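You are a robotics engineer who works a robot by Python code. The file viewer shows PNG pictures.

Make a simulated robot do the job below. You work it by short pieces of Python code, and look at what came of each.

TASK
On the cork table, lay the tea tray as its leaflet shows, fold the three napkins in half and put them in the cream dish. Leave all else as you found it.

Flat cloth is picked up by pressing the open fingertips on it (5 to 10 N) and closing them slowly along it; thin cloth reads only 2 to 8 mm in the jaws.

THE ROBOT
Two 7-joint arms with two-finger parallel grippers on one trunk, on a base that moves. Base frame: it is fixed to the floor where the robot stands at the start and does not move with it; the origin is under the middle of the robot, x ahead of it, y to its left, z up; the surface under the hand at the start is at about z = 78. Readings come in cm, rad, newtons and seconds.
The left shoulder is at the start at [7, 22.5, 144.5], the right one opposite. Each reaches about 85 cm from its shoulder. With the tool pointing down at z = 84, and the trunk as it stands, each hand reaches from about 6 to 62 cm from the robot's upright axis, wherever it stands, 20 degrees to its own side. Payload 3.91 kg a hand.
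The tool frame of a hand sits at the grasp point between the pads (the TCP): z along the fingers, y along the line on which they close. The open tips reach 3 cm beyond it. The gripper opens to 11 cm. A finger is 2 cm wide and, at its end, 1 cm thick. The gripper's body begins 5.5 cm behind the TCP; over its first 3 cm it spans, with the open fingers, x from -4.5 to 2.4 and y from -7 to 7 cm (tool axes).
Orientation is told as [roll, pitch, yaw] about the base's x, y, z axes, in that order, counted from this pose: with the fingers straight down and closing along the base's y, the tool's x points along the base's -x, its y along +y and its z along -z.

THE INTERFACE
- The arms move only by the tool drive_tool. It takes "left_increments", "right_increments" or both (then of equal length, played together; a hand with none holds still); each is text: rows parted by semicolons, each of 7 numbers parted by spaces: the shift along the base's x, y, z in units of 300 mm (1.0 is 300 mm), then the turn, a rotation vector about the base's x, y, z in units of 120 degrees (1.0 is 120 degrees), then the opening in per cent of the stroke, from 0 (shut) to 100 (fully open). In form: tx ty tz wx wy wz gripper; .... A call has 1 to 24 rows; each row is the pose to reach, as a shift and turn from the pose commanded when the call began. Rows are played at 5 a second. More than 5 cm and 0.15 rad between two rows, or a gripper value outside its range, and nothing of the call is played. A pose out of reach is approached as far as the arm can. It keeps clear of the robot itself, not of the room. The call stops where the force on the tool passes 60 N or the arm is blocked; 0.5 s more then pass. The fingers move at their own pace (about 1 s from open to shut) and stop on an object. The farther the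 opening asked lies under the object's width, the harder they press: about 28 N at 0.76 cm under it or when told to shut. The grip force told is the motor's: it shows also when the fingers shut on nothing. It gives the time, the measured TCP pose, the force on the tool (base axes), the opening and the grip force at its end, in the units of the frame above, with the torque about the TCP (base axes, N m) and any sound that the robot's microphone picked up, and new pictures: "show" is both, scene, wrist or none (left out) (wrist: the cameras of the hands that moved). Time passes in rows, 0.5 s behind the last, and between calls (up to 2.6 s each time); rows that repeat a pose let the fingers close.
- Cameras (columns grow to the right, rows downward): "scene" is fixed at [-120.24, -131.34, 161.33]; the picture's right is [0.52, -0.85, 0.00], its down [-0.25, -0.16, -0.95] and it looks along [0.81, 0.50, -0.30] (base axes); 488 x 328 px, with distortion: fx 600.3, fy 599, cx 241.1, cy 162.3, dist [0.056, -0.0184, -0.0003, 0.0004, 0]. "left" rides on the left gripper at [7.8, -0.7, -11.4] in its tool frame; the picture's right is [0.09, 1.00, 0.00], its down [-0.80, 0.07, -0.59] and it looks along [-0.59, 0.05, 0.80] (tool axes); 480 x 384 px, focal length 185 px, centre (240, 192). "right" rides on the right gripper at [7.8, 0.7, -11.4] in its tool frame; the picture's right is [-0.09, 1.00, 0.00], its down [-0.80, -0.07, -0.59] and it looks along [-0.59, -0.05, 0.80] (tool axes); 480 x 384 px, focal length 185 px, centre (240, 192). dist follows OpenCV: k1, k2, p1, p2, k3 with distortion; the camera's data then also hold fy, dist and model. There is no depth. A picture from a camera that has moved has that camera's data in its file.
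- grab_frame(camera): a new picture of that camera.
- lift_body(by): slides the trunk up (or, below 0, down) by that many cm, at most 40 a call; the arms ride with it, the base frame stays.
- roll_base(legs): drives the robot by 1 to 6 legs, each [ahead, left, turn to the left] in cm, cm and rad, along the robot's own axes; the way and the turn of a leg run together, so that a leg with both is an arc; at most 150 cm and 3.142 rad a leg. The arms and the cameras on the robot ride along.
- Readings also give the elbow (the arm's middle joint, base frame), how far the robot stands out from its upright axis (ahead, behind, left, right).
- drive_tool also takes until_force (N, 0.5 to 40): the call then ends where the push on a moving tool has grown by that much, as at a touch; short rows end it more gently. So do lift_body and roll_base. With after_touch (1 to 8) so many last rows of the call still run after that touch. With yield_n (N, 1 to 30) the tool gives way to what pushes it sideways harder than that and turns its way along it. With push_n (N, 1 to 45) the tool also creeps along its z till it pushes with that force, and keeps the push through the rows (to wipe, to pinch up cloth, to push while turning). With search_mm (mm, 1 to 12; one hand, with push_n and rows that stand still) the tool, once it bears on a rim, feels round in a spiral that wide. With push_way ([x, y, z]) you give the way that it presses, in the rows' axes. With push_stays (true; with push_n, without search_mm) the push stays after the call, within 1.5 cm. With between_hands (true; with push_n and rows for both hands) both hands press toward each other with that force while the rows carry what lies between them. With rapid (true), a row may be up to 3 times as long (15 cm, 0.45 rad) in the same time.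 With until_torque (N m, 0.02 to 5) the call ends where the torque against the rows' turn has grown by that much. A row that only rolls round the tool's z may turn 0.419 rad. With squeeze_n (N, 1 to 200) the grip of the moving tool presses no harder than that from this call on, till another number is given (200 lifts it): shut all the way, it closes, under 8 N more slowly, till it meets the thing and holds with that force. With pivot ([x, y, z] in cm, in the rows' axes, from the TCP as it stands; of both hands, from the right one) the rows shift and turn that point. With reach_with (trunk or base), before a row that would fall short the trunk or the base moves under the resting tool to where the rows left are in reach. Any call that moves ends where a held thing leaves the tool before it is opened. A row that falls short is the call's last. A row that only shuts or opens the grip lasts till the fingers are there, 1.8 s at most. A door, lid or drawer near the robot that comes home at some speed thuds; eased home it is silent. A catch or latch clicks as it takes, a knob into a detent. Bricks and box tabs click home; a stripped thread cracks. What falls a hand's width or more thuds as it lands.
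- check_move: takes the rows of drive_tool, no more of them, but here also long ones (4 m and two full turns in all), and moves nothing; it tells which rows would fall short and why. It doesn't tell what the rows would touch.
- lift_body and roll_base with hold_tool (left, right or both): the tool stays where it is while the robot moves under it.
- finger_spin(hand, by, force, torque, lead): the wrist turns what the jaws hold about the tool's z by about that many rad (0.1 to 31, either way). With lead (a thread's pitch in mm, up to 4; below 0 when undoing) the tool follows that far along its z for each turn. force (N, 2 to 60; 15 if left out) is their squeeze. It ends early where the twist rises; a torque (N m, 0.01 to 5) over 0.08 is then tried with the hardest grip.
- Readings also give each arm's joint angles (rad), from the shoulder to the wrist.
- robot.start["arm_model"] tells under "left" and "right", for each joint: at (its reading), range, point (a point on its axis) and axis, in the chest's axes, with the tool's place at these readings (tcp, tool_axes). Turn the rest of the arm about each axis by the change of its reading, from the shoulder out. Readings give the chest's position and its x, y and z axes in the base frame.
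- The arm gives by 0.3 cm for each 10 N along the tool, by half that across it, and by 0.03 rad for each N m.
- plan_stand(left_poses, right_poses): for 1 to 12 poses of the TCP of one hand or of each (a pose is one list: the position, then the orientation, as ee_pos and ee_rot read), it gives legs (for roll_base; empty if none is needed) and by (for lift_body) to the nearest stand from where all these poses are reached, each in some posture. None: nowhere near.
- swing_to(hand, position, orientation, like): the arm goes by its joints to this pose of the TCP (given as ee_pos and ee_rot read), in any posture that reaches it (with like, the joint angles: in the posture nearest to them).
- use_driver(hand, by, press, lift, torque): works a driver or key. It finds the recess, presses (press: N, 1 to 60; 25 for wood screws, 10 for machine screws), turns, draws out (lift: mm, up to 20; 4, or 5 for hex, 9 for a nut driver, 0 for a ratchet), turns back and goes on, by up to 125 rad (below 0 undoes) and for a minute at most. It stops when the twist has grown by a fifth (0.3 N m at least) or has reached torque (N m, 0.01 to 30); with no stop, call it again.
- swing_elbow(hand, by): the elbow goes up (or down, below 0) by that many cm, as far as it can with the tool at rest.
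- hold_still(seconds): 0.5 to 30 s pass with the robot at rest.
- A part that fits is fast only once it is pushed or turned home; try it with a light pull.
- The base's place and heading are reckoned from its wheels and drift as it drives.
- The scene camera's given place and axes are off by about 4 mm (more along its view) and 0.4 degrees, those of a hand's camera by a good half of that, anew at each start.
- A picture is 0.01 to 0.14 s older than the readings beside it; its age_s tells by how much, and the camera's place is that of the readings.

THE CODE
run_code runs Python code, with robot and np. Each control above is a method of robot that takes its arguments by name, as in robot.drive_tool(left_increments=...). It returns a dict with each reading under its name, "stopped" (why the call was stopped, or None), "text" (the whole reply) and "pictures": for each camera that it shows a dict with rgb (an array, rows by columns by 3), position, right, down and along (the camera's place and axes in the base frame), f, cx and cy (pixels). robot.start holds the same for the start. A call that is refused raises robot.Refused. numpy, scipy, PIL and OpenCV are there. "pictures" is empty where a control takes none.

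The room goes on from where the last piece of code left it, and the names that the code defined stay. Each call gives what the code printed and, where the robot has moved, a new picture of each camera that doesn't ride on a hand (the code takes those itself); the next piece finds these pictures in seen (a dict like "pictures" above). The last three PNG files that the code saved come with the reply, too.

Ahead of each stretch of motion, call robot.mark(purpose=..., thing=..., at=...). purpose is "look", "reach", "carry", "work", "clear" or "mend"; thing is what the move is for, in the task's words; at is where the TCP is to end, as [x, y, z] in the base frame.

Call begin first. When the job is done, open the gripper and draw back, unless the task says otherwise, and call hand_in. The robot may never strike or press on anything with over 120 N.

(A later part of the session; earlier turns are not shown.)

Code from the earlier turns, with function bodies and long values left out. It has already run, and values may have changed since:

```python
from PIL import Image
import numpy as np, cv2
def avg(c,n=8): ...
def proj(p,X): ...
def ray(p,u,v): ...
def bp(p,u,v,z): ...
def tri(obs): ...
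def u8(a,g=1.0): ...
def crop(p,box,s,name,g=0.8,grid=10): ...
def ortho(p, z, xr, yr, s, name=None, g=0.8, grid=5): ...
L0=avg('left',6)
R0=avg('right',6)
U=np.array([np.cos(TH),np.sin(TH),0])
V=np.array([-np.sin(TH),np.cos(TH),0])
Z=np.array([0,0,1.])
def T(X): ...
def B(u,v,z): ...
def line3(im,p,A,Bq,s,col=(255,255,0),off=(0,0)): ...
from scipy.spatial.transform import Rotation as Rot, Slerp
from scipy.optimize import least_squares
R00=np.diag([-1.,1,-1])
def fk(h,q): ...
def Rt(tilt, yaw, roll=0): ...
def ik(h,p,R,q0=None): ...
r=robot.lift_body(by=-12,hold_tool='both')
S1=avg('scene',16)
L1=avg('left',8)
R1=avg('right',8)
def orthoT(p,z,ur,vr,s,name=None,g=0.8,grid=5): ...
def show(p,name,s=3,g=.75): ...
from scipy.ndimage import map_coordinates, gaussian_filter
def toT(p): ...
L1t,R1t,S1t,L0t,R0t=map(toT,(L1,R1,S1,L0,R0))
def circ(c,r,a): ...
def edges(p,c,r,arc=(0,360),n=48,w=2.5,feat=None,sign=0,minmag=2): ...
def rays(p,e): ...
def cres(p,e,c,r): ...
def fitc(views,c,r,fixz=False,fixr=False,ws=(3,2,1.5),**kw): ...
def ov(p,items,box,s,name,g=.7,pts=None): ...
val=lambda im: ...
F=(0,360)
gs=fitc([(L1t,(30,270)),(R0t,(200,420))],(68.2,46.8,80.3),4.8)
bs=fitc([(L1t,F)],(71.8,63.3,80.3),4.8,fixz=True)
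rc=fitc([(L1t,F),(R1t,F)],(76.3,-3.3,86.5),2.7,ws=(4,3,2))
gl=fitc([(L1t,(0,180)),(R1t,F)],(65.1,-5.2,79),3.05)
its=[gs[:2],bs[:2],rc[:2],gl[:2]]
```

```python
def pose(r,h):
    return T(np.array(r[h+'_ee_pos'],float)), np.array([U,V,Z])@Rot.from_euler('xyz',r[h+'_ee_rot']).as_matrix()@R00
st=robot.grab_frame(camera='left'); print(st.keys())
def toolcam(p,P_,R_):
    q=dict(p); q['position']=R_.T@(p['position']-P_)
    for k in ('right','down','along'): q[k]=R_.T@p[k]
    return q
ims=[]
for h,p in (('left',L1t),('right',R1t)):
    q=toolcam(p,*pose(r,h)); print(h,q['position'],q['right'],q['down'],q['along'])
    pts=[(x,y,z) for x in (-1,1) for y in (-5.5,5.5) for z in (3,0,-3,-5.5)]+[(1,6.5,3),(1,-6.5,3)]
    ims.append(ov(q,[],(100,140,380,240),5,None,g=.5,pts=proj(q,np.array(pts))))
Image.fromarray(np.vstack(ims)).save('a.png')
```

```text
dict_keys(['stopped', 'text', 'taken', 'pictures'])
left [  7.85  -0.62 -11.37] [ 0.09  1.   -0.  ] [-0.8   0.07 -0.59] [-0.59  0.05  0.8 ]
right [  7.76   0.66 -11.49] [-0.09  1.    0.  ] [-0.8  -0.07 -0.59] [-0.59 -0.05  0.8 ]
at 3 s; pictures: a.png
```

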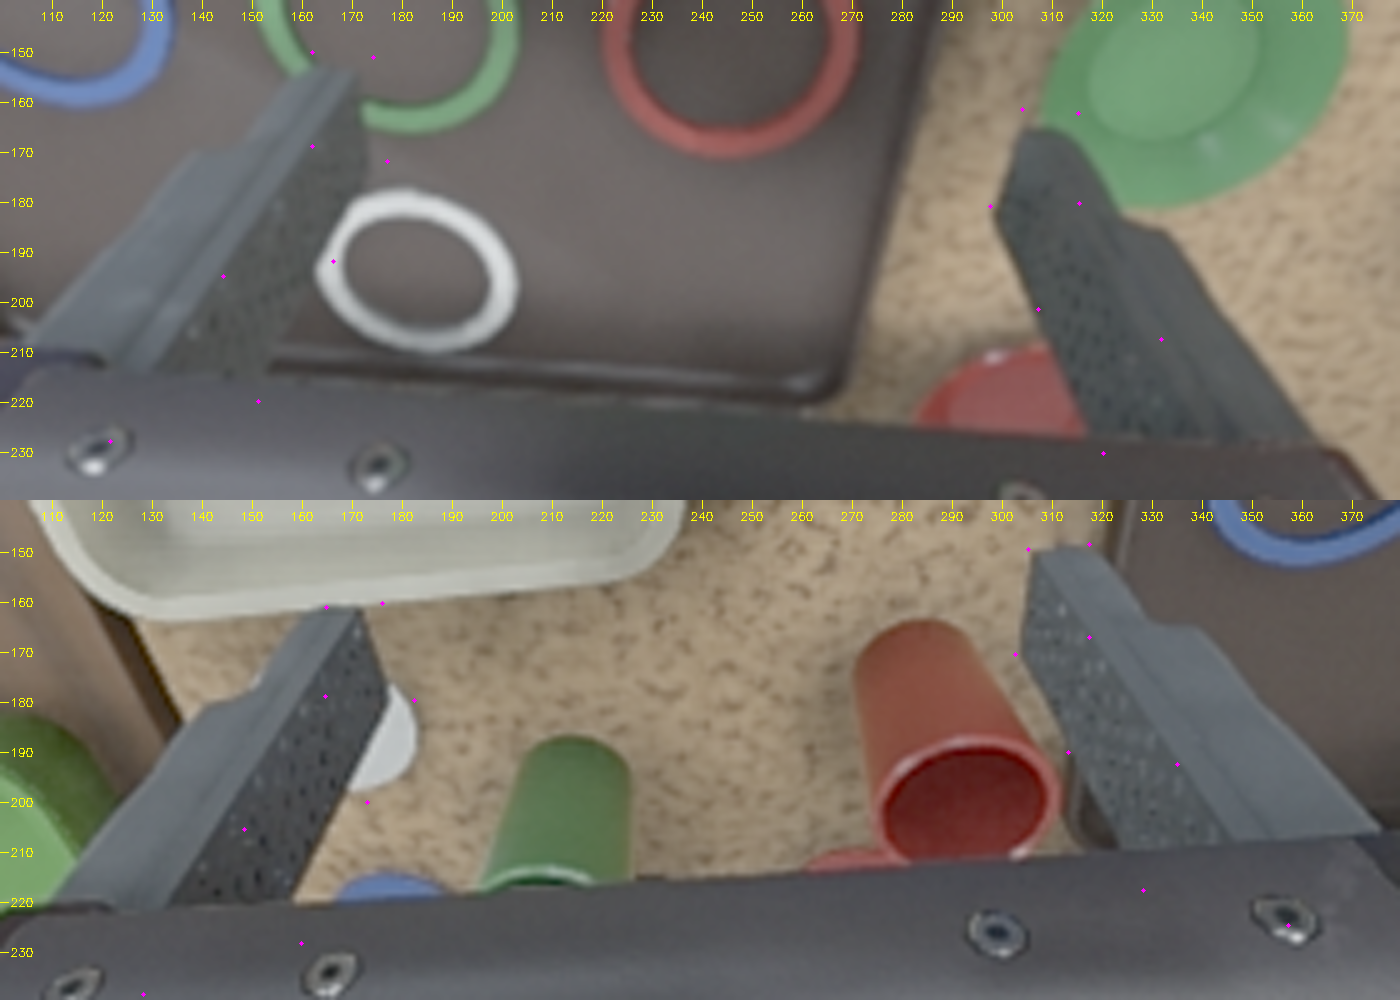

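```python
a=crop(L1,(0,310,40,384),10,None); b=crop(R1,(440,310,480,384),10,None); c=crop(L0,(0,310,40,384),10,None)
Image.fromarray(np.hstack([a,b,c])).save('a.png')
S1c=dict(S1t); 
# shift of the scene camera, from the rings
obs=[((68.68,9.38,79.35),4.18),((68.63,20.56,79.35),4.18),((68.58,31.72,79.35),4.18),((79.0,20.57,79.35),3.8)]
S1c['cx']-=3.0; S1c['cy']+=0.6
ov(S1c,obs+[gs[:2],bs[:2],rc[:2],gl[:2]],(150,140,350,230),7,'b.png')
def atu(p,x,y,us): 
    d=ray(p,x,y); return [p['position']+d*(u-p['position'][0])/d[0] for u in us]
for p,x,y in((L1t,5,326),(R1t,475,323.5),(L0t,5,375)): print(atu(p,x,y,(73,75,77)))
for x,y in((271,141.5),(271,137.5),(201,116),(309.5,134)): print(atu(S1c,x,y,(73,75,77,94.5)))
for nm,x,y,z in[('rs',214.5,164.2,80.2),('wp',204.3,159.5,78.2),('gc',305.5,190.8,86.2),('bc',316,185.3,86.2),('wl',313.5,218.7,79),('bl',335.3,212,79),('rl',298.5,196.5,79)]: print(nm,bp(S1c,x,y,z))
```

```text
[array([ 73.  ,  14.78, 103.42]), array([ 75.  ,  12.99, 102.84]), array([ 77.  ,  11.21, 102.26])]
[array([ 73.  ,   4.18, 103.48]), array([ 75.  ,   6.03, 102.87]), array([ 77.  ,   7.89, 102.26])]
[array([ 73.  ,   7.68, 103.05]), array([ 75.  ,   7.07, 102.81]), array([ 77.  ,   6.47, 102.57])]
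[array([ 73.  ,  -5.63, 103.84]), array([ 75.  ,  -3.34, 103.01]), array([ 77.  ,  -1.05, 102.19]), array([94.5 , 18.98, 94.97])]
[array([ 73.  ,  -5.59, 105.34]), array([ 75.  ,  -3.3 , 104.54]), array([ 77.  ,  -1.01, 103.73]), array([94.5 , 19.02, 96.71])]
[array([ 73.  ,  39.31, 105.33]), array([ 75.  ,  42.25, 104.52]), array([ 77.  ,  45.18, 103.72]), array([94.5 , 70.85, 96.69])]
[array([ 73.  , -25.22, 110.65]), array([ 75.  , -23.21, 109.93]), array([ 77. , -21.2, 109.2]), array([ 94.5 ,  -3.63, 102.84])]
rs [84.43 45.99 80.2 ]
wp [88.71 60.27 78.2 ]
gc [ 80.47 -16.73  86.2 ]
bc [ 87.84 -14.74  86.2 ]
wl [ 76.43 -25.31  79.  ]
bl [ 87.23 -25.62  79.  ]
rl [87.81 -5.56 79.  ]
at 3 s; pictures: a.png, b.png
```

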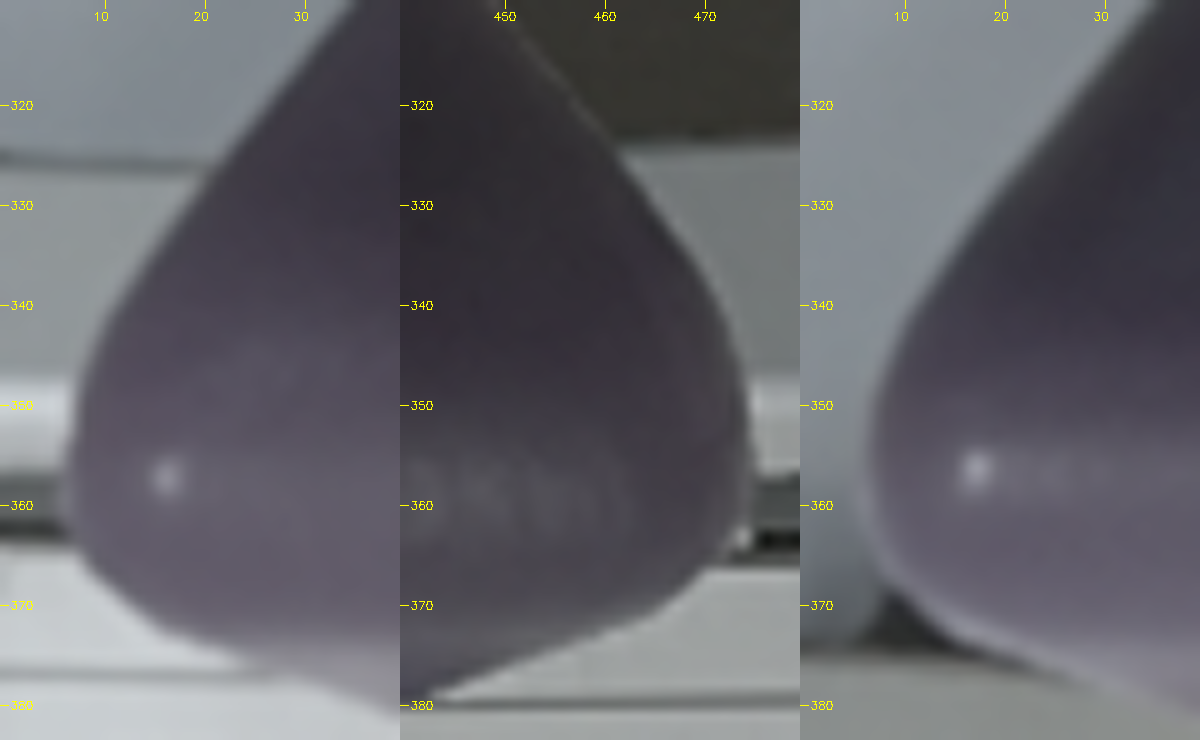

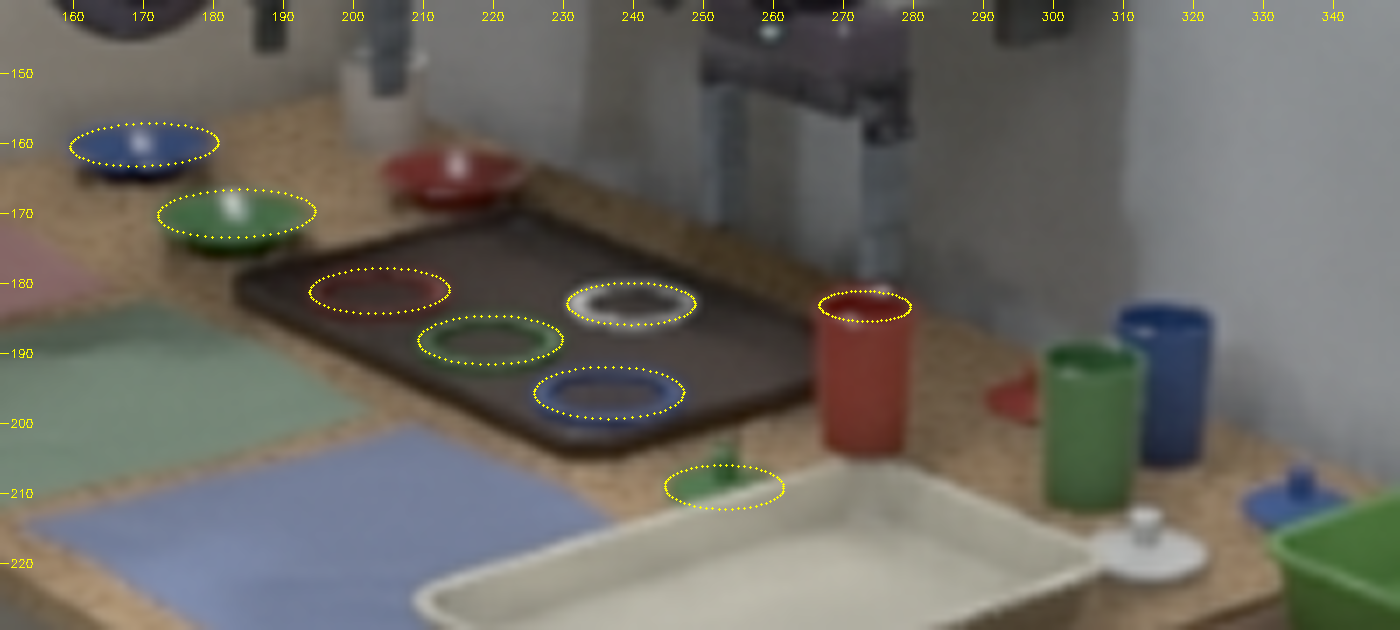

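```python
from scipy.interpolate import PchipInterpolator
M=np.array([U,V,Z])   # base -> table
LAST=r
def cur(h): return pose(LAST,h)
def ang(R):
    e=Rot.from_matrix(R@R00).as_euler('xyz',degrees=True); return np.array([-e[1],e[2],e[0]])
def zt(tilt,yaw): return Rt(tilt,yaw)[:,2]
OPEN={'left':11.,'right':11.}
def path(h,wps,vmax=4.0,wmax=7.5,n=None,start=None,ease=True):
    # wps: (pos, tilt, yaw, opening cm[, roll])
    if start is None:
        P_,R_=cur(h); a=ang(R_); start=np.r_[P_,a[0],a[1],OPEN[h],a[2]]
    K=np.array([start]+[np.r_[w[0],w[1],w[2],w[3],w[4] if len(w)>4 else 0] for w in wps],float)
    def cost(K):
        dp=np.linalg.norm(np.diff(K[:,:3],axis=0),axis=1)/vmax; da=np.linalg.norm(np.diff(K[:,[3,4,6]],axis=0),axis=1)/wmax
        return np.maximum(dp,da)
    s=np.r_[0,np.cumsum(np.maximum(cost(K),1e-3)**.75)]
    D=PchipInterpolator(s,K)(np.linspace(0,s[-1],400)); c=np.r_[0,np.cumsum(cost(D)+1e-6)]
    tot=c[-1]
    def prof(N):
        if not ease: return np.arange(1,N+1)/N
        w=np.minimum(1,np.minimum((np.arange(N)+.9)/2.0,(N-np.arange(N)-.3)/2.8)); return np.cumsum(w)/w.sum()
    N=n
    if N is None:
        N=1
        while np.max(np.diff(np.r_[0,prof(N)]))*tot>1.0: N+=1
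    return np.array([np.interp(prof(N)*tot,c,D[:,k]) for k in range(7)]).T
def rows(h,K,base=None):
    P_,R_=cur(h) if base is None else base; out=[]
    for k in K:
        d=M.T@(k[:3]-P_)/30; w=M.T@Rot.from_matrix(Rt(k[3],k[4],k[6])@R_.T).as_rotvec()/np.radians(120)
        out.append(' '.join(f'{x:.5f}' for x in np.r_[d,w])+f' {np.clip(k[5]/11*100,0,100):.1f}')
    return '; '.join(out)
def rep(r):
    for h in('left','right'):
        P_,R_=pose(r,h); print(h,P_,ang(R_),'F',M@np.array(r[h+'_wrist_force']),'w',r[h+'_gripper_width'],'g',r[h+'_grasp_force'],'q',r[h+'_joint angles'])
    known=tuple(k for k in r if k not in('text','stopped','pictures'))
    ex=[l for l in r['text'].split('\n') if not l.startswith(('left_','right_','trunk tr','robot x','stands','chest','time_s'))]
    print('t',r['time_s'],'chest z',r['chest position'][2],'stopped',r['stopped'],ex)
def drive(L=None,R=None,quiet=False,**kw):
    global LAST
    a={}
    if L is not None: a['left_increments']=rows('left',L); OPEN['left']=L[-1][5]
    if R is not None: a['right_increments']=rows('right',R); OPEN['right']=R[-1][5]
    LAST=robot.drive_tool(**a,**kw)
    if not quiet or LAST['stopped']: rep(LAST)
    return LAST
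def chk(L=None,R=None):
    a={}
    if L is not None: a['left_increments']=rows('left',L)
    if R is not None: a['right_increments']=rows('right',R)
    print(robot.check_move(**a)['text'])
def mark(p,t,at): robot.mark(purpose=p,thing=t,at=[float(x) for x in M.T@np.array(at[:3],float)])
def boxpts(x,y,z,d=1.0):
    g=[np.linspace(a,b,max(2,int((b-a)/d)+1)) for a,b in (x,y,z)]
    X=np.stack(np.meshgrid(*g),-1).reshape(-1,3); lo,hi=X.min(0),X.max(0)
    return X[((X==lo)|(X==hi)).any(1)]
BODY=boxpts((-4.5,2.4),(-7,7),(-12.5,-5.5)); WR=boxpts((-3.7,3.7),(-4.5,4.5),(-23,-12.5))
cq=boxpts((-1.3,1.3),(-2.2,2.2),(-2.5,0.1),.8); CAM=np.array([7.8,0,-11.4])+cq@np.array([[.8,0,.59],[0,1,0],[-.59,0,.8]])
def fingers(o):
    f=np.vstack([boxpts((-1,1),(0,1.0),(0.8,3),.5),boxpts((-1,1),(0,1.7),(-5.5,0.8),.6)])+[0,o/2,0]
    return np.vstack([f,f*[1,-1,1]])
def sdbox(X,lo,hi):
    q=np.maximum(np.array(lo)-X,X-np.array(hi)); return np.linalg.norm(np.maximum(q,0),axis=1)+np.minimum(q.max(1),0)
def sdcyl(X,c,r,z1):
    a=np.hypot(X[:,0]-c[0],X[:,1]-c[1])-r; b=X[:,2]-z1
    return np.hypot(np.maximum(a,0),np.maximum(b,0))+np.minimum(np.maximum(a,b),0)
def sdrim(X,lo,hi,t):
    return np.minimum.reduce([sdbox(X,lo,(lo[0]+t,hi[1],hi[2])),sdbox(X,(hi[0]-t,lo[1],lo[2]),hi),sdbox(X,lo,(hi[0],lo[1]+t,hi[2])),sdbox(X,(lo[0],hi[1]-t,lo[2]),hi)])
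OBJ={'bs':((71.74,63.37),4.85,80.3),'gs':((68.2,46.8),4.85,80.3),'rs':((84.2,45.8),4.85,80.3),'wp':((88.7,60.3),2.9,85.5),
 'rc':((76.55,-3.16),2.8,86.3),'gc':((80.5,-16.6),2.8,86.3),'bc':((87.8,-14.7),2.8,86.3),
 'gl':((65.17,-5.09),3.1,79.6),'wl':((76.4,-25.3),3.1,79.6),'bl':((87.2,-25.6),3.1,79.6),'rl':((87.8,-5.6),3.1,79.6)}
def env(X,skip=()):
    d={'shelf':sdbox(X,(74.8,-3.8,102.7),(95,43,135)),'wall':94.3-X[:,0],'lwall':73.3-X[:,1],'table':X[:,2]-78.1,
       'tray':sdrim(X,(61.5,2.3,70),(85.3,38.7,80.1),.9),'dish':sdrim(X,(38,-30,70),(70.3,-10.8,82.4),1.3),'tub':sdbox(X,(73,-70,70),(94,-34,84))}
    for k,(c,r_,z1) in OBJ.items():
        d[k]=sdcyl(X,c,r_,z1)
        if k[1]=='l': d[k]=np.minimum(d[k],sdcyl(X,c,.8,z1+2))
    return {k:v.min() for k,v in d.items() if k not in skip}
def clear(K,skip=(),held=None,lim=2.0,o=None,dz=0):
    res={}
    K=np.array(K); 
    if len(K)>1: K=np.array([np.interp(np.arange(0,len(K)-.99,.5),np.arange(len(K)),K[:,k]) for k in range(7)]).T
    for i,k in enumerate(K):
        R_=Rt(k[3],k[4],k[6]); parts={'fing':fingers(k[5] if o is None else o),'body':BODY,'wrist':WR,'cam':CAM}
        if held is not None: parts['held']=held
        for pn,X in parts.items():
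            for on,d in env(X@R_.T+k[:3]+[0,0,dz],skip).items():
                if d<lim and d<res.get((pn,on),(99,))[0]: res[(pn,on)]=(round(float(d),1),i/2)
    print(len(K)//2+1,'rows; near:',res)
def grasp(c,tilt,yaw,d): return np.array(c,float)-d*zt(tilt,yaw)
gB=grasp((71.74,63.37,80.25),30,15,1.7)
KL=path('left',[((64,47,98.5),18,5,11),(gB+[-2.5,-1,7.5+12],30,15,11)])
KR=path('right',[((62,-12,104),35,5,11)],n=len(KL))
clear(KL); clear(KR); clear(KL[-1:],dz=-12); clear(KR[-1:],dz=-12); chk(KL,KR); print(KL[-1])
```

```text
11 rows; near: {}
11 rows; near: {}
1 rows; near: {}
1 rows; near: {}
every row is in reach
[ 68.42  62.15 101.22  30.    15.    11.     0.  ]
at 3 s; pictures: scene
```

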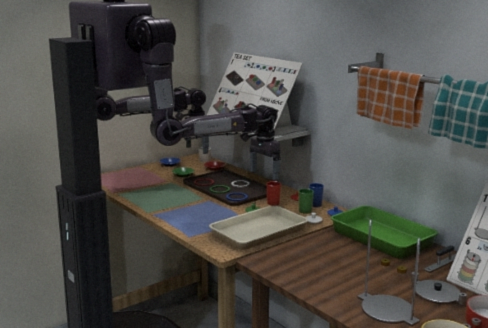

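```python
PICS=[]
def snap(h,n=6,tag=''):
    p=toT(avg(h,n)); p['h']=h; p['tag']=tag
    if h!='scene': p['tool']=cur(h); p['w']=LAST[h+'_gripper_width']; PICS.append(p)
    else: p['cx']-=3.0; p['cy']+=0.6
    return p
for p,h in((L1t,'left'),(R1t,'right')): p['h']=h; p['tool']=cur(h); p['w']=11; p['tag']='start'; PICS.append(p)
mark('reach','blue saucer',gB)
drive(KL,KR)
L2=snap('left'); R2=snap('right')
LAST=robot.lift_body(by=-12); rep(LAST)
L3=snap('left'); R3=snap('right')
def two(a,b,name,s=2,g=.7): Image.fromarray(np.hstack([cv2.resize(u8(p['rgb'],g),None,fx=s,fy=s,interpolation=cv2.INTER_CUBIC) for p in(a,b)])).save(name)
two(L2,L3,'a.png'); two(R2,R3,'b.png')
```

```text
left [ 68.36  62.2  101.24] [30.08 14.78  0.29] F [ 0.67 -0.92  0.1 ] w 11.0 g 0.1 q [-0.016, -0.131, 0.597, 1.812, -0.241, -1.22, -0.129]
right [ 61.91 -11.95 104.  ] [35.01  5.04 -0.11] F [-2.01  1.38  2.  ] w 11.0 g 0.0 q [-0.302, -0.075, 0.618, 2.096, -1.065, -1.021, 0.459]
t 7.9 chest z 144.02 stopped None ["left joints allow a turn about the tool's z of: [4.712, -0.175]", "right joints allow a turn about the tool's z of: [0.349, -4.538]"]
left [68.37 62.21 89.3 ] [30.08 14.78  0.29] F [-2.76  1.95 -0.5 ] w 11.0 g 0.0 q [-0.014, -0.129, 0.597, 1.813, -0.244, -1.223, -0.124]
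right [ 61.9  -11.95  92.12] [35.12  4.98 -0.11] F [-3.29 -3.48  0.5 ] w 11.0 g 0.2 q [-0.302, -0.07, 0.616, 2.1, -1.073, -1.021, 0.473]
t 9.9 chest z 131.97 stopped None []
at 10 s; pictures: scene, a.png, b.png
```

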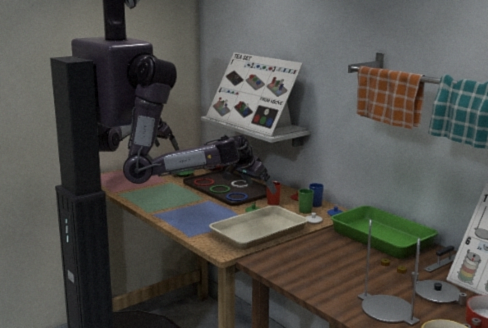

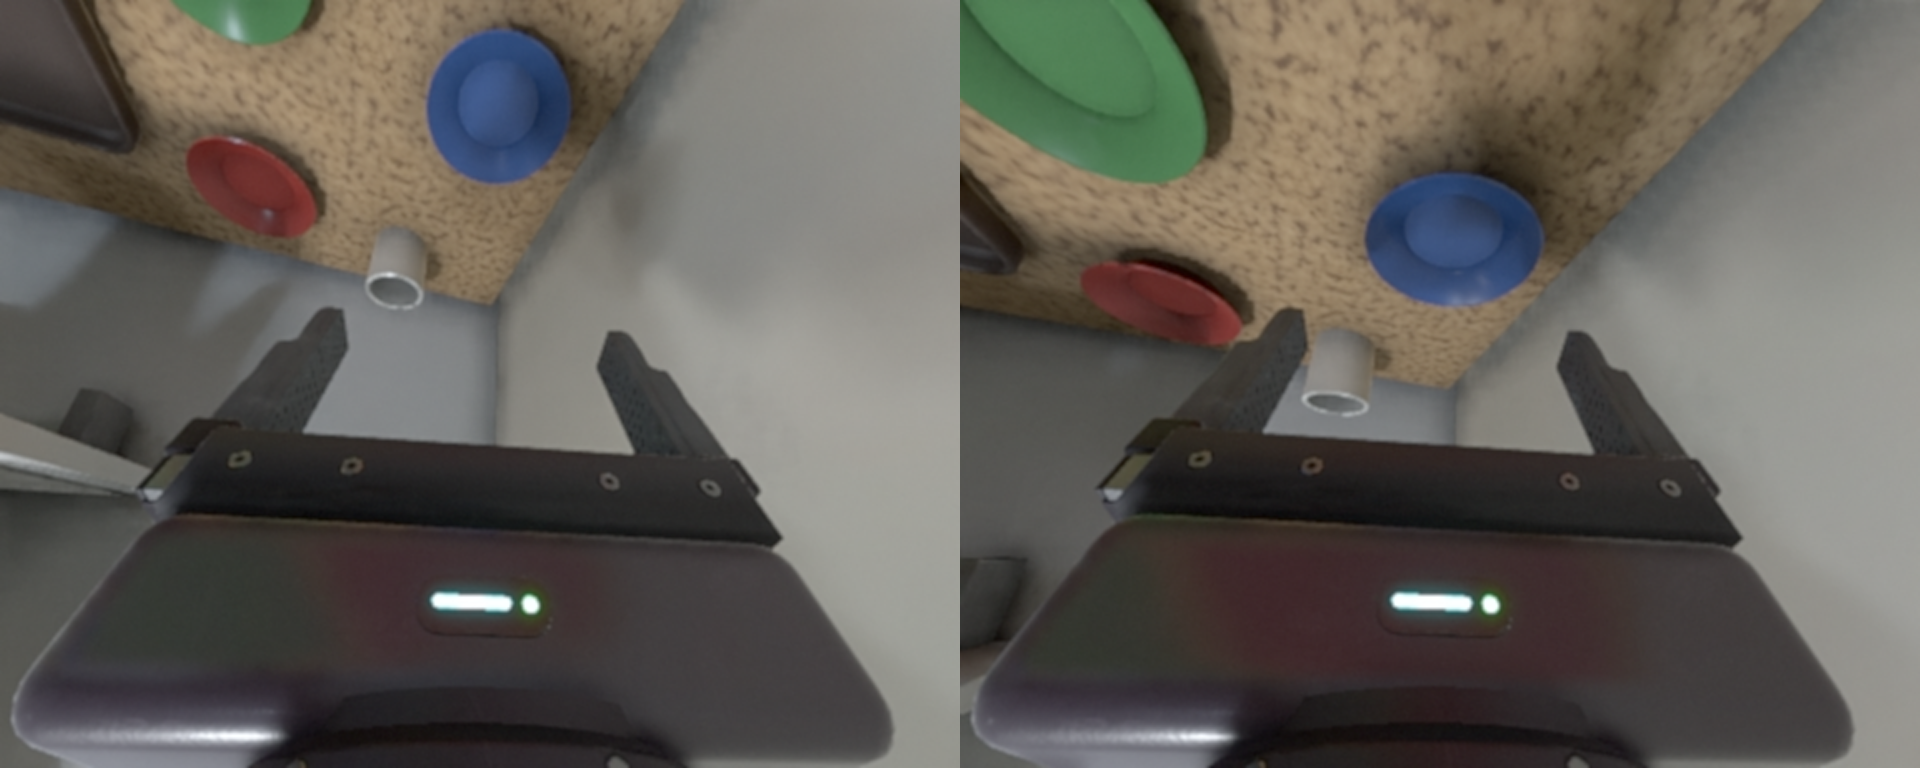

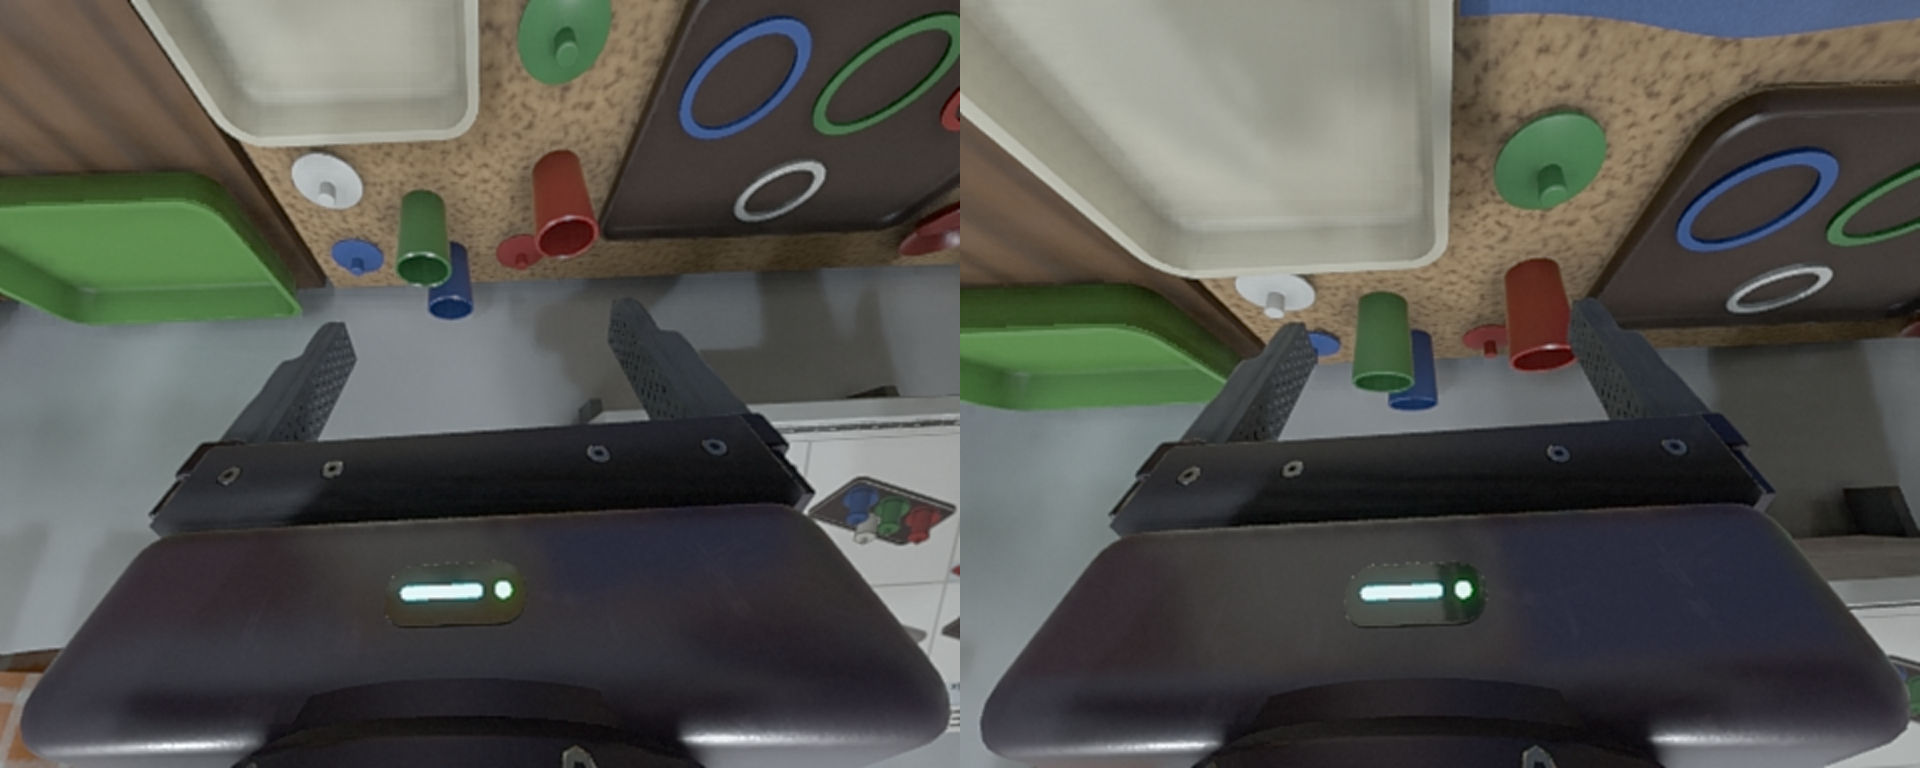

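```python
S2=snap('scene',24)
a=crop(S2,(198,48,308,140),9,None,g=.9,grid=0)
b=crop(R2,(385,195,480,310),7,None,g=.9,grid=0)[::-1,::-1]
im=np.zeros((max(a.shape[0],b.shape[0]),a.shape[1]+b.shape[1],3),np.uint8); im[:a.shape[0],:a.shape[1]]=a; im[:b.shape[0],a.shape[1]:]=b
Image.fromarray(im).save('a.png')
# --- planar cork matches between hand pictures
def gripmask(p):
    m=np.full((384,480),255,np.uint8)
    q=toolcam(p,*p['tool']); f=fingers(p['w']+.2); k=len(f)//2
    for X in (f[:k],f[k:]):
        cv2.fillConvexPoly(m,cv2.convexHull(proj(q,X).astype(np.int32)),0)
    m[205:,70:415]=0; m[250:]=0
    return cv2.erode(m,np.ones((9,9),np.uint8))
def corkortho(p,z,s=8,ur=(30,95),vr=(-31,71)):
    xs=np.arange(ur[1],ur[0],-1/s); ys=np.arange(vr[1],vr[0],-1/s); Y,X=np.meshgrid(ys,xs); W=np.stack([X,Y,np.full_like(X,z)],-1)
    uv=proj(p,W).astype(np.float32); rgb=p['rgb'].astype(np.float32); b=cv2.GaussianBlur(rgb,(0,0),1.2)
    ck=((b[...,0]>b[...,1]*1.1)&(b[...,0]<b[...,1]*1.45)&(b[...,1]>b[...,2]*1.17)).astype(np.uint8)*gripmask(p)
    g=cv2.remap(np.log(rgb.sum(2)+5),uv[...,0],uv[...,1],cv2.INTER_CUBIC); m=cv2.remap(ck,uv[...,0],uv[...,1],cv2.INTER_NEAREST)
    g=cv2.GaussianBlur(g,(0,0),1.0)-cv2.GaussianBlur(g,(0,0),5)
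    return g,m>0,W
def matches(pa,pb,z=78.1,s=8,hw=13,sr=8):
    ga,ma,W=corkortho(pa,z,s); gb,mb,_=corkortho(pb,z,s); out=[]
    ok=cv2.erode((ma&mb).astype(np.uint8),np.ones((2*hw+5,2*hw+5),np.uint8))
    for i in range(hw+sr,ga.shape[0]-hw-sr-1,14):
        for j in range(hw+sr,ga.shape[1]-hw-sr-1,14):
            if not ok[i,j]: continue
            c=cv2.matchTemplate(gb[i-hw-sr:i+hw+sr+1,j-hw-sr:j+hw+sr+1],ga[i-hw:i+hw+1,j-hw:j+hw+1],cv2.TM_CCOEFF_NORMED)
            y,x=np.unravel_index(c.argmax(),c.shape)
            if c.max()>.72 and 0<x<2*sr and 0<y<2*sr:
                dy=y-sr+(c[y-1,x]-c[y+1,x])/(2*(c[y-1,x]-2*c[y,x]+c[y+1,x])); dx=x-sr+(c[y,x-1]-c[y,x+1])/(2*(c[y,x-1]-2*c[y,x]+c[y,x+1]))
                out.append(np.r_[proj(pa,W[i,j]),proj(pb,W[i,j]-np.array([dy,dx,0])/s),-dy/s,-dx/s])
    return np.array(out).reshape(-1,6)
MT={}
def addmatches():
    for i in range(len(PICS)):
        for j in range(i):
            if (j,i) not in MT and PICS[i].get('use',1) and PICS[j].get('use',1):
                m=matches(PICS[j],PICS[i]); MT[(j,i)]=m
                if len(m): print(j,i,len(m),m[:,4:].mean(0),m[:,4:].std(0))
addmatches()
```

```text
0 1 2 [-0.22  0.14] [0.01 0.  ]
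0 2 1 [-0.15  0.09] [0. 0.]
1 2 5 [ 0.2  -0.39] [0.04 0.01]
0 3 3 [-0.33  0.08] [0.01 0.01]
1 3 23 [-0.18 -0.12] [0.1  0.17]
2 3 7 [-0.52 -0.01] [0.05 0.02]
0 4 8 [-0.16  0.12] [0.01 0.04]
1 4 1 [ 0.2  -0.41] [0. 0.]
2 4 48 [0.06 0.01] [0.03 0.03]
3 4 3 [ 0.56 -0.04] [0.03 0.02]
0 5 3 [-0.37  0.07] [0.02 0.02]
1 5 14 [-0.17 -0.03] [0.03 0.02]
3 5 22 [-0.05 -0.01] [0.02 0.01]
at 10 s; pictures: a.png
```

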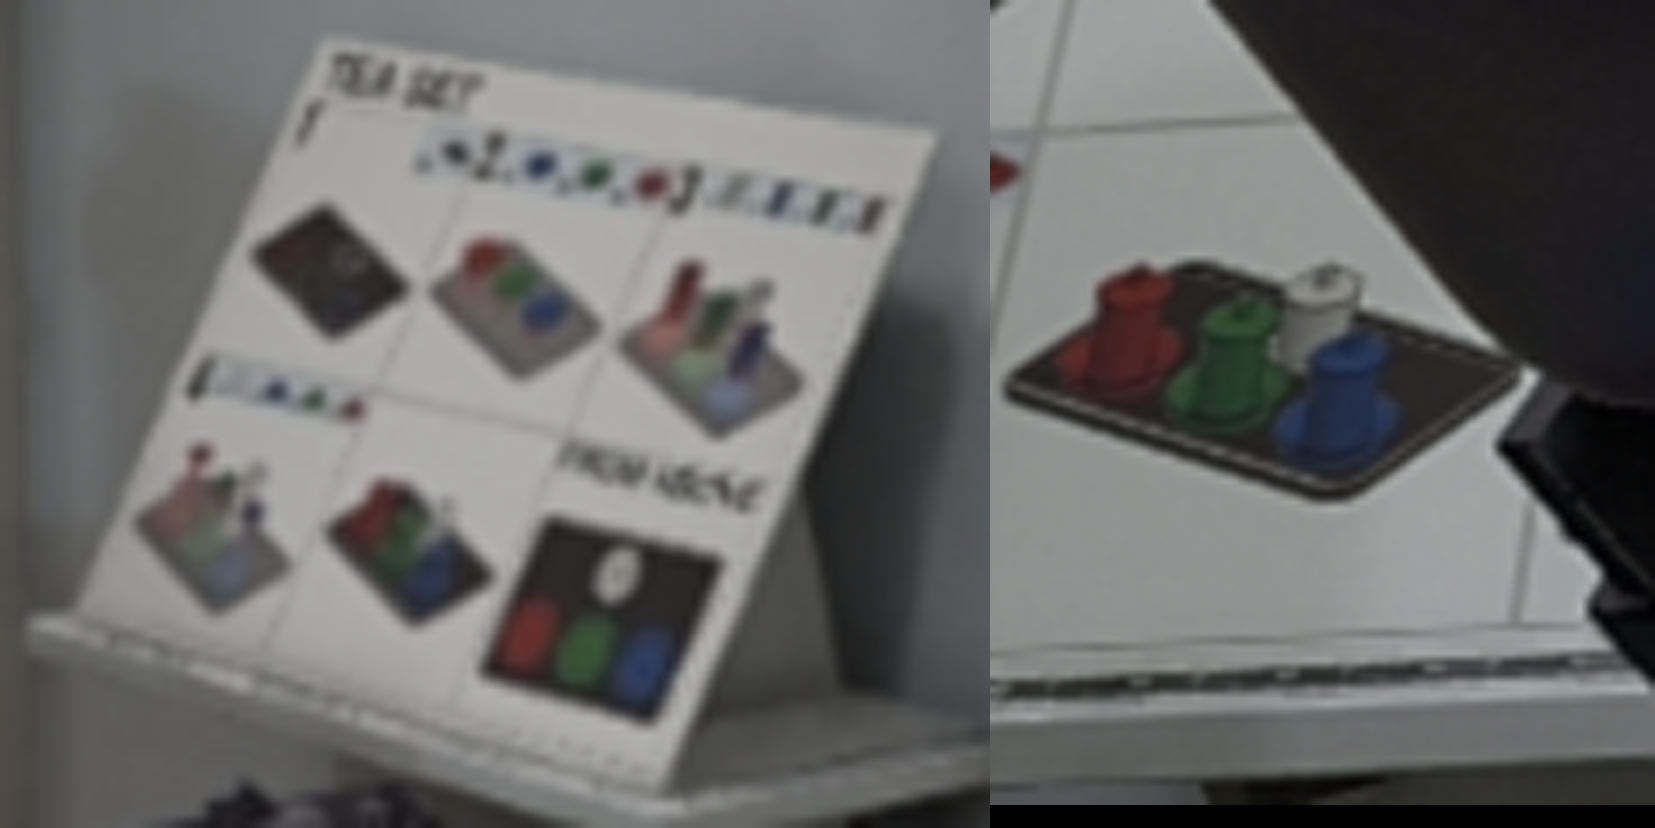

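```python
CAL={'left':np.zeros(6),'right':np.zeros(6)}
def cal(p,x=None,e=None):
    x=CAL[p['h']] if x is None else x
    R_=p['tool'][1]; q=dict(p); dR=Rot.from_rotvec(R_@np.radians(x[3:])).as_matrix(); q['position']=p['position']+R_@x[:3]
    if e is not None: q['position']=q['position']+e[:3]; dR=Rot.from_rotvec(np.radians(e[3:])).as_matrix()@dR
    for k in('right','down','along'): q[k]=dR@p[k]
    q['cx']=239.5; q['cy']=191.5
    return q
def blob(p,x,y):
    # centre of a screw head
    g=p['rgb'].sum(2); Y,X=np.mgrid[int(y)-8:int(y)+9,int(x)-8:int(x)+9]; w=g[Y,X]; w=(w>np.median(w)+.25*(w.max()-np.median(w))).astype(np.uint8)
    hull=cv2.convexHull(np.c_[X[w>0],Y[w>0]].astype(np.int32)); m=cv2.moments(hull); return m['m10']/m['m00'],m['m01']/m['m00']
SC={'left':[blob(L2,*q) for q in[(120,229),(175.5,233),(304.5,240),(355,243.5)]],'right':[blob(R2,*q) for q in[(114.5,237),(166,234),(299,226.5),(357,223)]]}
print(SC)
a=crop(L2,(150,145,190,185),12,None,g=.8,grid=5); b=crop(L2,(290,155,330,195),12,None,g=.8,grid=5)
c=crop(R2,(150,150,190,190),12,None,g=.8,grid=5); d=crop(R2,(295,140,335,180),12,None,g=.8,grid=5)
Image.fromarray(np.vstack([np.hstack([a,b]),np.hstack([c,d])])).save('a.png')
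```

```text
{'left': [(119.475845410628, 229.05314009661834), (175.45112781954887, 232.3784461152882), (304.4070796460177, 240.1622418879056), (355.00970873786406, 243.4692556634304)], 'right': [(113.93023255813954, 237.3875968992248), (165.85393258426967, 233.86516853932585), (298.7708333333333, 226.28869047619045), (356.80392156862746, 222.55742296918766)]}
at 10 s; pictures: a.png
```

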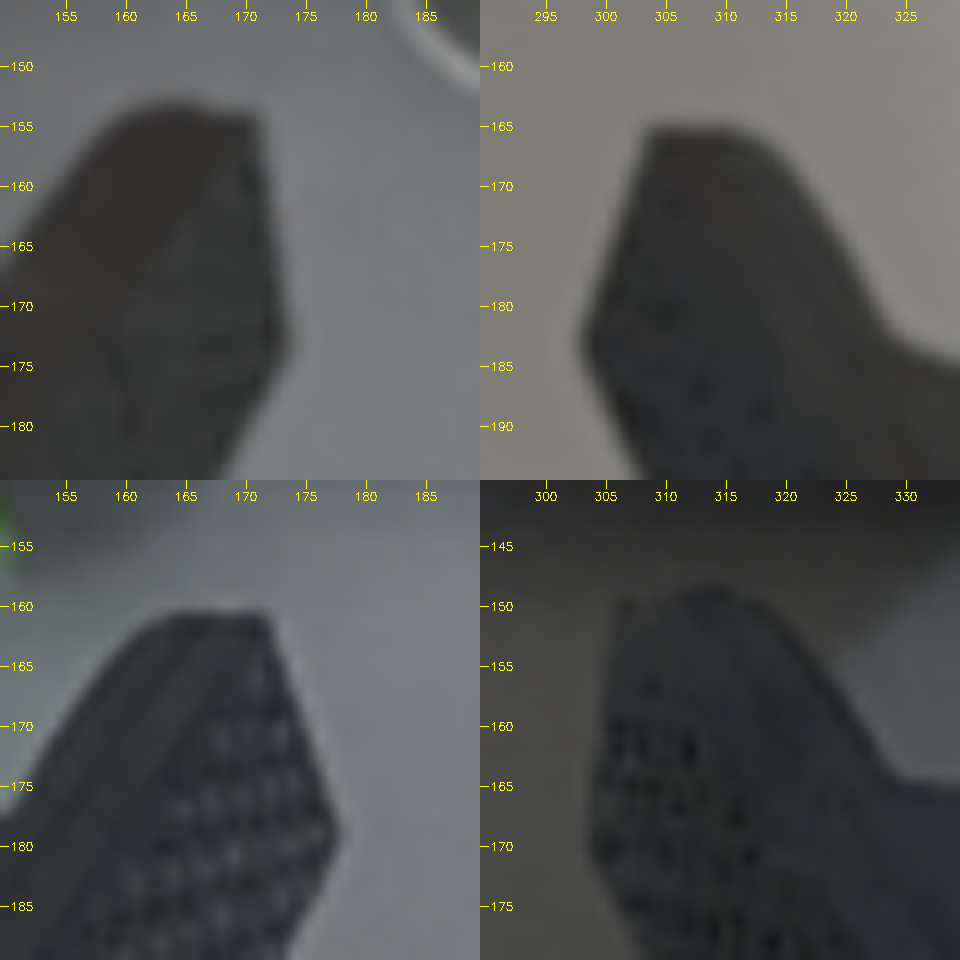

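```python
FP={'left':[(171.2,153.7),(173.7,173.5),(303.4,165),(297.8,183)],'right':[(171.9,160.3),(177.9,179),(305.6,149.3),(303.3,170)]}
CIR={}  # name -> [c(3), r, list of (pic index, edge pts)]
def addc(nm,c,r_,views,**kw):
    Es=[]
    for p,arcs in views:
        # per-view snap of the circle, then edges
        c_,rr,e,E=fitc([(cal(p),arcs)],c,r_,fixz=True,fixr=True,**kw)
        Es.append(([i for i,q in enumerate(PICS) if q is p][0],E[0]))
    if nm in CIR: CIR[nm][2]+=Es
    else: CIR[nm]=[np.array(c,float),r_,Es]
for nm,c,ro,ri,vs in [('Bring',(68.68,9.38,79.35),4.18,3.37,[L1t,R1t,R2,R3]),('Gring',(68.63,20.56,79.35),4.18,3.37,[L1t,R1t,R2]),('Wring',(79,20.57,79.35),3.8,3.0,[L1t,R1t,R2,R3]),('Rring',(68.58,31.72,79.35),4.18,3.37,[L1t])]:
    addc(nm+'o',c,ro,[(p,F) for p in vs],feat=val,sign=-1,ws=(2,1.5,1.5)); addc(nm+'i',c,ri,[(p,F) for p in vs],feat=val,sign=1,ws=(2,1.5,1.5))
addc('bs',(71.74,63.37,80.25),4.85,[(L1t,F),(L2,F),(L3,F)],ws=(4,3,2))
addc('gs',(68.2,46.8,80.25),4.85,[(L1t,(30,300)),(L2,(-50,60)),(L3,(-20,100))],ws=(4,3,2))
addc('rs',(84.2,45.8,80.25),4.85,[(L2,F),(L3,F)],ws=(5,3,2))
def bundle(verbose=True):
    names=list(CIR); n=len(PICS); use=sorted({i for v in CIR.values() for i,_ in v[2]}|{i for k,m in MT.items() if len(m) for i in k})
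    x0=np.r_[CAL['left'],CAL['right'],78.1,[5.6,.95,2.9],[2.4,-6.3,1.7,3.1],np.zeros(6*len(use)),np.concatenate([np.r_[CIR[k][0],CIR[k][1]] for k in names])]
    def un(x):
        return {'left':x[:6],'right':x[6:12]},x[12],x[13:16],x[16:20],x[20:20+6*len(use)].reshape(-1,6),x[20+6*len(use):].reshape(-1,4)
    def f(x):
        C,z,fg,sc,E,cs=un(x); Q={i:cal(PICS[i],C[PICS[i]['h']],E[k]) for k,i in enumerate(use)}; out=[]
        for (j,i),m in MT.items():
            if len(m):
                d=rays(Q[j],m[:,:2]); X=Q[j]['position']+d*((z-Q[j]['position'][2])/d[:,2])[:,None]
                out.append((proj(Q[i],X)-m[:,2:4]).ravel()/.4*min(1,np.sqrt(12/len(m))))
        for k,c in zip(names,cs):
            for i,e in CIR[k][2]:
                if len(e): out.append(cres(Q[i],e,c[:3],c[3])/.4*.45)
        nrob=sum(len(o) for o in out)
        o=np.concatenate(out); out=[np.sign(o)*np.sqrt(np.log1p(o*o/.5)*.5)]
        for h,p in(('left',PICS[2]),('right',PICS[3])):
            q=toolcam(cal(p,C[h]),*p['tool'])
            out.append((proj(q,np.array([(fg[1],-fg[0],fg[2]),(-fg[1],-fg[0],fg[2]),(fg[1],fg[0],fg[2]),(-fg[1],fg[0],fg[2])]))-FP[h]).ravel()/.4)
            out.append((proj(q,np.array([(sc[0],y,sc[1]) for y in(-sc[3],-sc[2],sc[2],sc[3])]))-SC[h]).ravel()/.6)
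            out.append(C[h]/np.array([.2,.2,.2,.22,.22,.22]))
        out.append((E/np.array([.05,.05,.05,.06,.06,.06])).ravel()); out.append((fg-[5.55,.95,2.95])/[.1,.1,.1]); out.append([(sc[0]-2.3)/.5])
        cz={k:c for k,c in zip(names,cs)}
        rz=np.array([cz[k][2] for k in names if 'ring' in k]); out.append((rz-rz.mean())/.03)
        return np.concatenate(out)
    s=least_squares(f,x0,max_nfev=25); C,z,fg,sc,E,cs=un(s.x); CAL.update(C)
    for k,c in zip(names,cs): CIR[k][0]=c[:3]; CIR[k][1]=c[3]
    if verbose:
        print(C,'table',z,fg,sc,'cost',s.cost,len(s.fun)); print(np.abs(E).max(0))
        for k,c in zip(names,cs): print(k,c)
bundle()
```

```text
{'left': array([ 0.13,  0.01,  0.11, -0.05,  0.21, -0.24]), 'right': array([-0.11,  0.15,  0.21,  0.09,  0.03,  0.07])} table 78.0349921613561 [5.6  0.95 2.9 ] [ 2.35 -6.54  2.51  4.58] cost 53.91667638972877 1866
[0.02 0.01 0.03 0.02 0.01 0.02]
Bringo [68.61  9.5  79.14  4.18]
Bringi [68.6   9.5  79.13  3.4 ]
Gringo [68.52 20.71 79.14  4.18]
Gringi [68.52 20.71 79.13  3.4 ]
Wringo [79.26 20.81 79.13  3.81]
Wringi [79.23 20.79 79.13  2.96]
Rringo [68.44 31.91 79.13  4.2 ]
Rringi [68.42 31.9  79.13  3.37]
bs [71.51 63.88 79.96  4.89]
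gs [68.01 47.24 80.    4.89]
rs [84.36 46.72 80.16  4.87]
at 10 s; pictures: none, as the robot has not moved
```

```python
print(fitc([(cal(L3),F)],CIR['bs'][0],4.88,fixz=True)[:3])
for k in('bs','gs','rs'): OBJ[k]=(CIR[k][0][:2].copy(),4.88,80.05)
def hold(K,o,n):
    k=K[-1].copy(); k[5]=o; return np.vstack([K]+[k]*n)
gB=grasp((71.51,63.88,79.9),30,15,1.7)
K=path('left',[(gB-3.5*zt(15,15),30,15,11),(gB,30,15,11)],vmax=2.5); clear(K); chk(K)
mark('reach','blue saucer',gB)
drive(hold(K,0,1),squeeze_n=14)
L4=snap('left',4); L4['use']=0; show(L4,'a.png',2)
```

```text
(array([71.53, 63.89, 79.96]), np.float64(4.902141363856938), 0.15621973986981802)
6 rows; near: {('fing', 'bs'): (0.6, 4.0), ('fing', 'table'): (0.2, 5.0)}
every row is in reach
left [70.62 63.61 81.29] [30.02 14.95 -0.11] F [-1.21  0.94 -0.8 ] w 9.62 g 12.6 q [0.042, -0.049, 0.581, 1.497, -0.202, -0.998, -0.145]
right [ 61.9  -11.95  92.01] [35.01  5.1  -0.11] F [-3.71 -3.21  0.3 ] w 11.0 g 0.0 q [-0.304, -0.07, 0.614, 2.096, -1.068, -1.019, 0.468]
t 12.7 chest z 131.97 stopped None ["left joints allow a turn about the tool's z of: [4.712, -0.524]"]
at 13 s; pictures: scene, a.png
```

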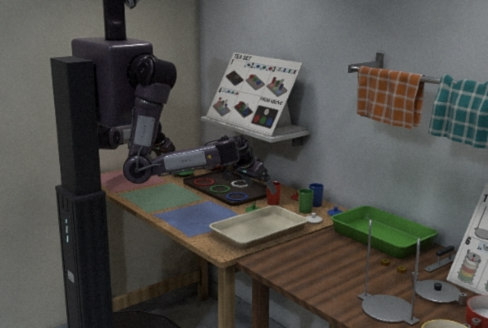

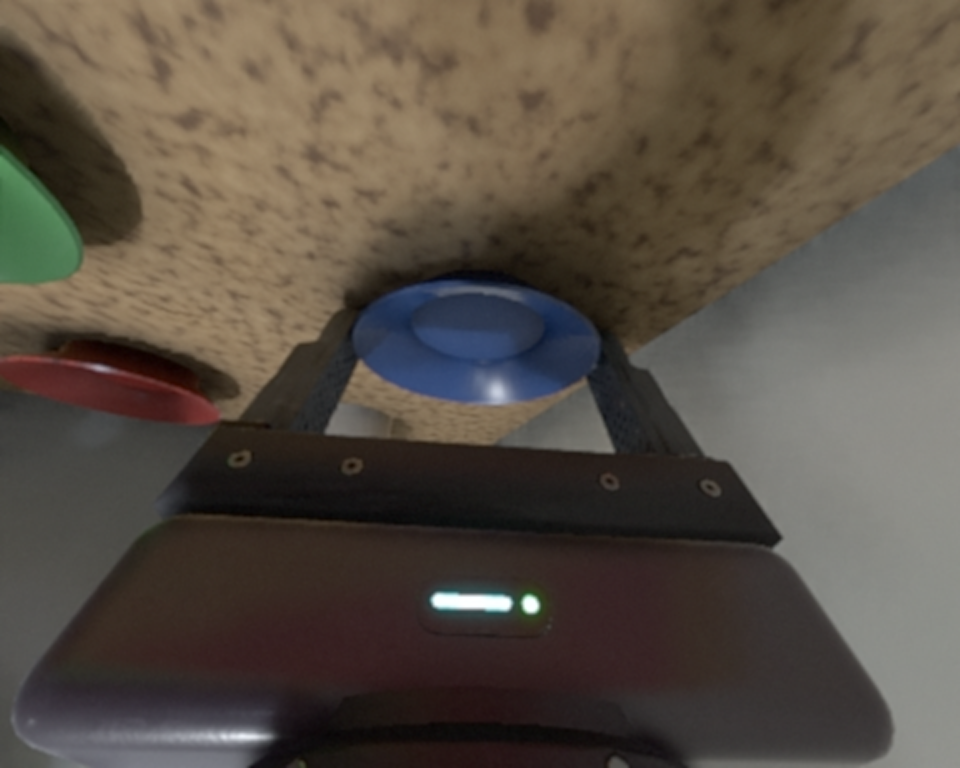

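```python
def fit3(p,c,r_,arcs=F,ws=(5,4,3,2),n0=(0,0),**kw):
    # circle of known radius with free tilt
    x=np.r_[c,n0]
    def fr(x):
        Rr=Rot.from_rotvec([x[3],x[4],0]).as_matrix(); q=dict(p); q['position']=Rr.T@(p['position']-x[:3])
        for k in('right','down','along'): q[k]=Rr.T@p[k]
        return q
    for w in ws:
        e=np.vstack([edges(fr(x),np.zeros(3),r_,a,w=w,**kw) for a in (arcs if isinstance(arcs,list) else [arcs])])
        s=least_squares(lambda x:cres(fr(x),e,np.zeros(3),r_),x,loss='cauchy',f_scale=.3); x=s.x
    return x[:3],np.degrees(x[3:]),round(float(np.median(abs(s.fun))),2),e
o=fit3(cal(L4),(71.51,63.88,80.0),4.89); print(o[:3]); P_,R_=cur('left'); print(R_.T@(o[0]-P_))
ov(cal(L4),[((71.51,63.88,80.0),4.89)],(160,120,320,220),7,'a.png',pts=o[3])
RING={k:(CIR[k+'ringo'][0]+CIR[k+'ringi'][0])/2 for k in 'BGRW'}
OBJ.pop('bs')
def heldpts(c,r_,z0,z1,P_,R_,r0=None):
    a=np.linspace(0,6.28,24); X=np.vstack([circ((c[0],c[1],z),rr,a) for z,rr in zip(np.linspace(z0,z1,5),np.linspace(r_ if r0 is None else r0,r_,5))]); return (X-P_)@R_
HS=heldpts((71.51,63.88),4.89,78.05,80,P_,R_,3.0)
pB=grasp((*RING['B'][:2],79.9+3.2),30,-42,1.7)
K=path('left',[(gB+[-.3,-.3,3.5],30,14,0),((67,48,88),30,-5,0),((66.5,25,88),30,-30,0),(pB,30,-42,0)]); clear(K,held=HS,o=9.6); chk(K)
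```

```text
(array([71.53, 63.86, 80.05]), array([ 0.08, -0.49]), 0.2)
[-0.19  0.01  1.54]
17 rows; near: {('fing', 'table'): (1.8, 0.0), ('held', 'table'): (1.7, 0.0)}
every row is in reach
at 13 s; pictures: scene, a.png
```

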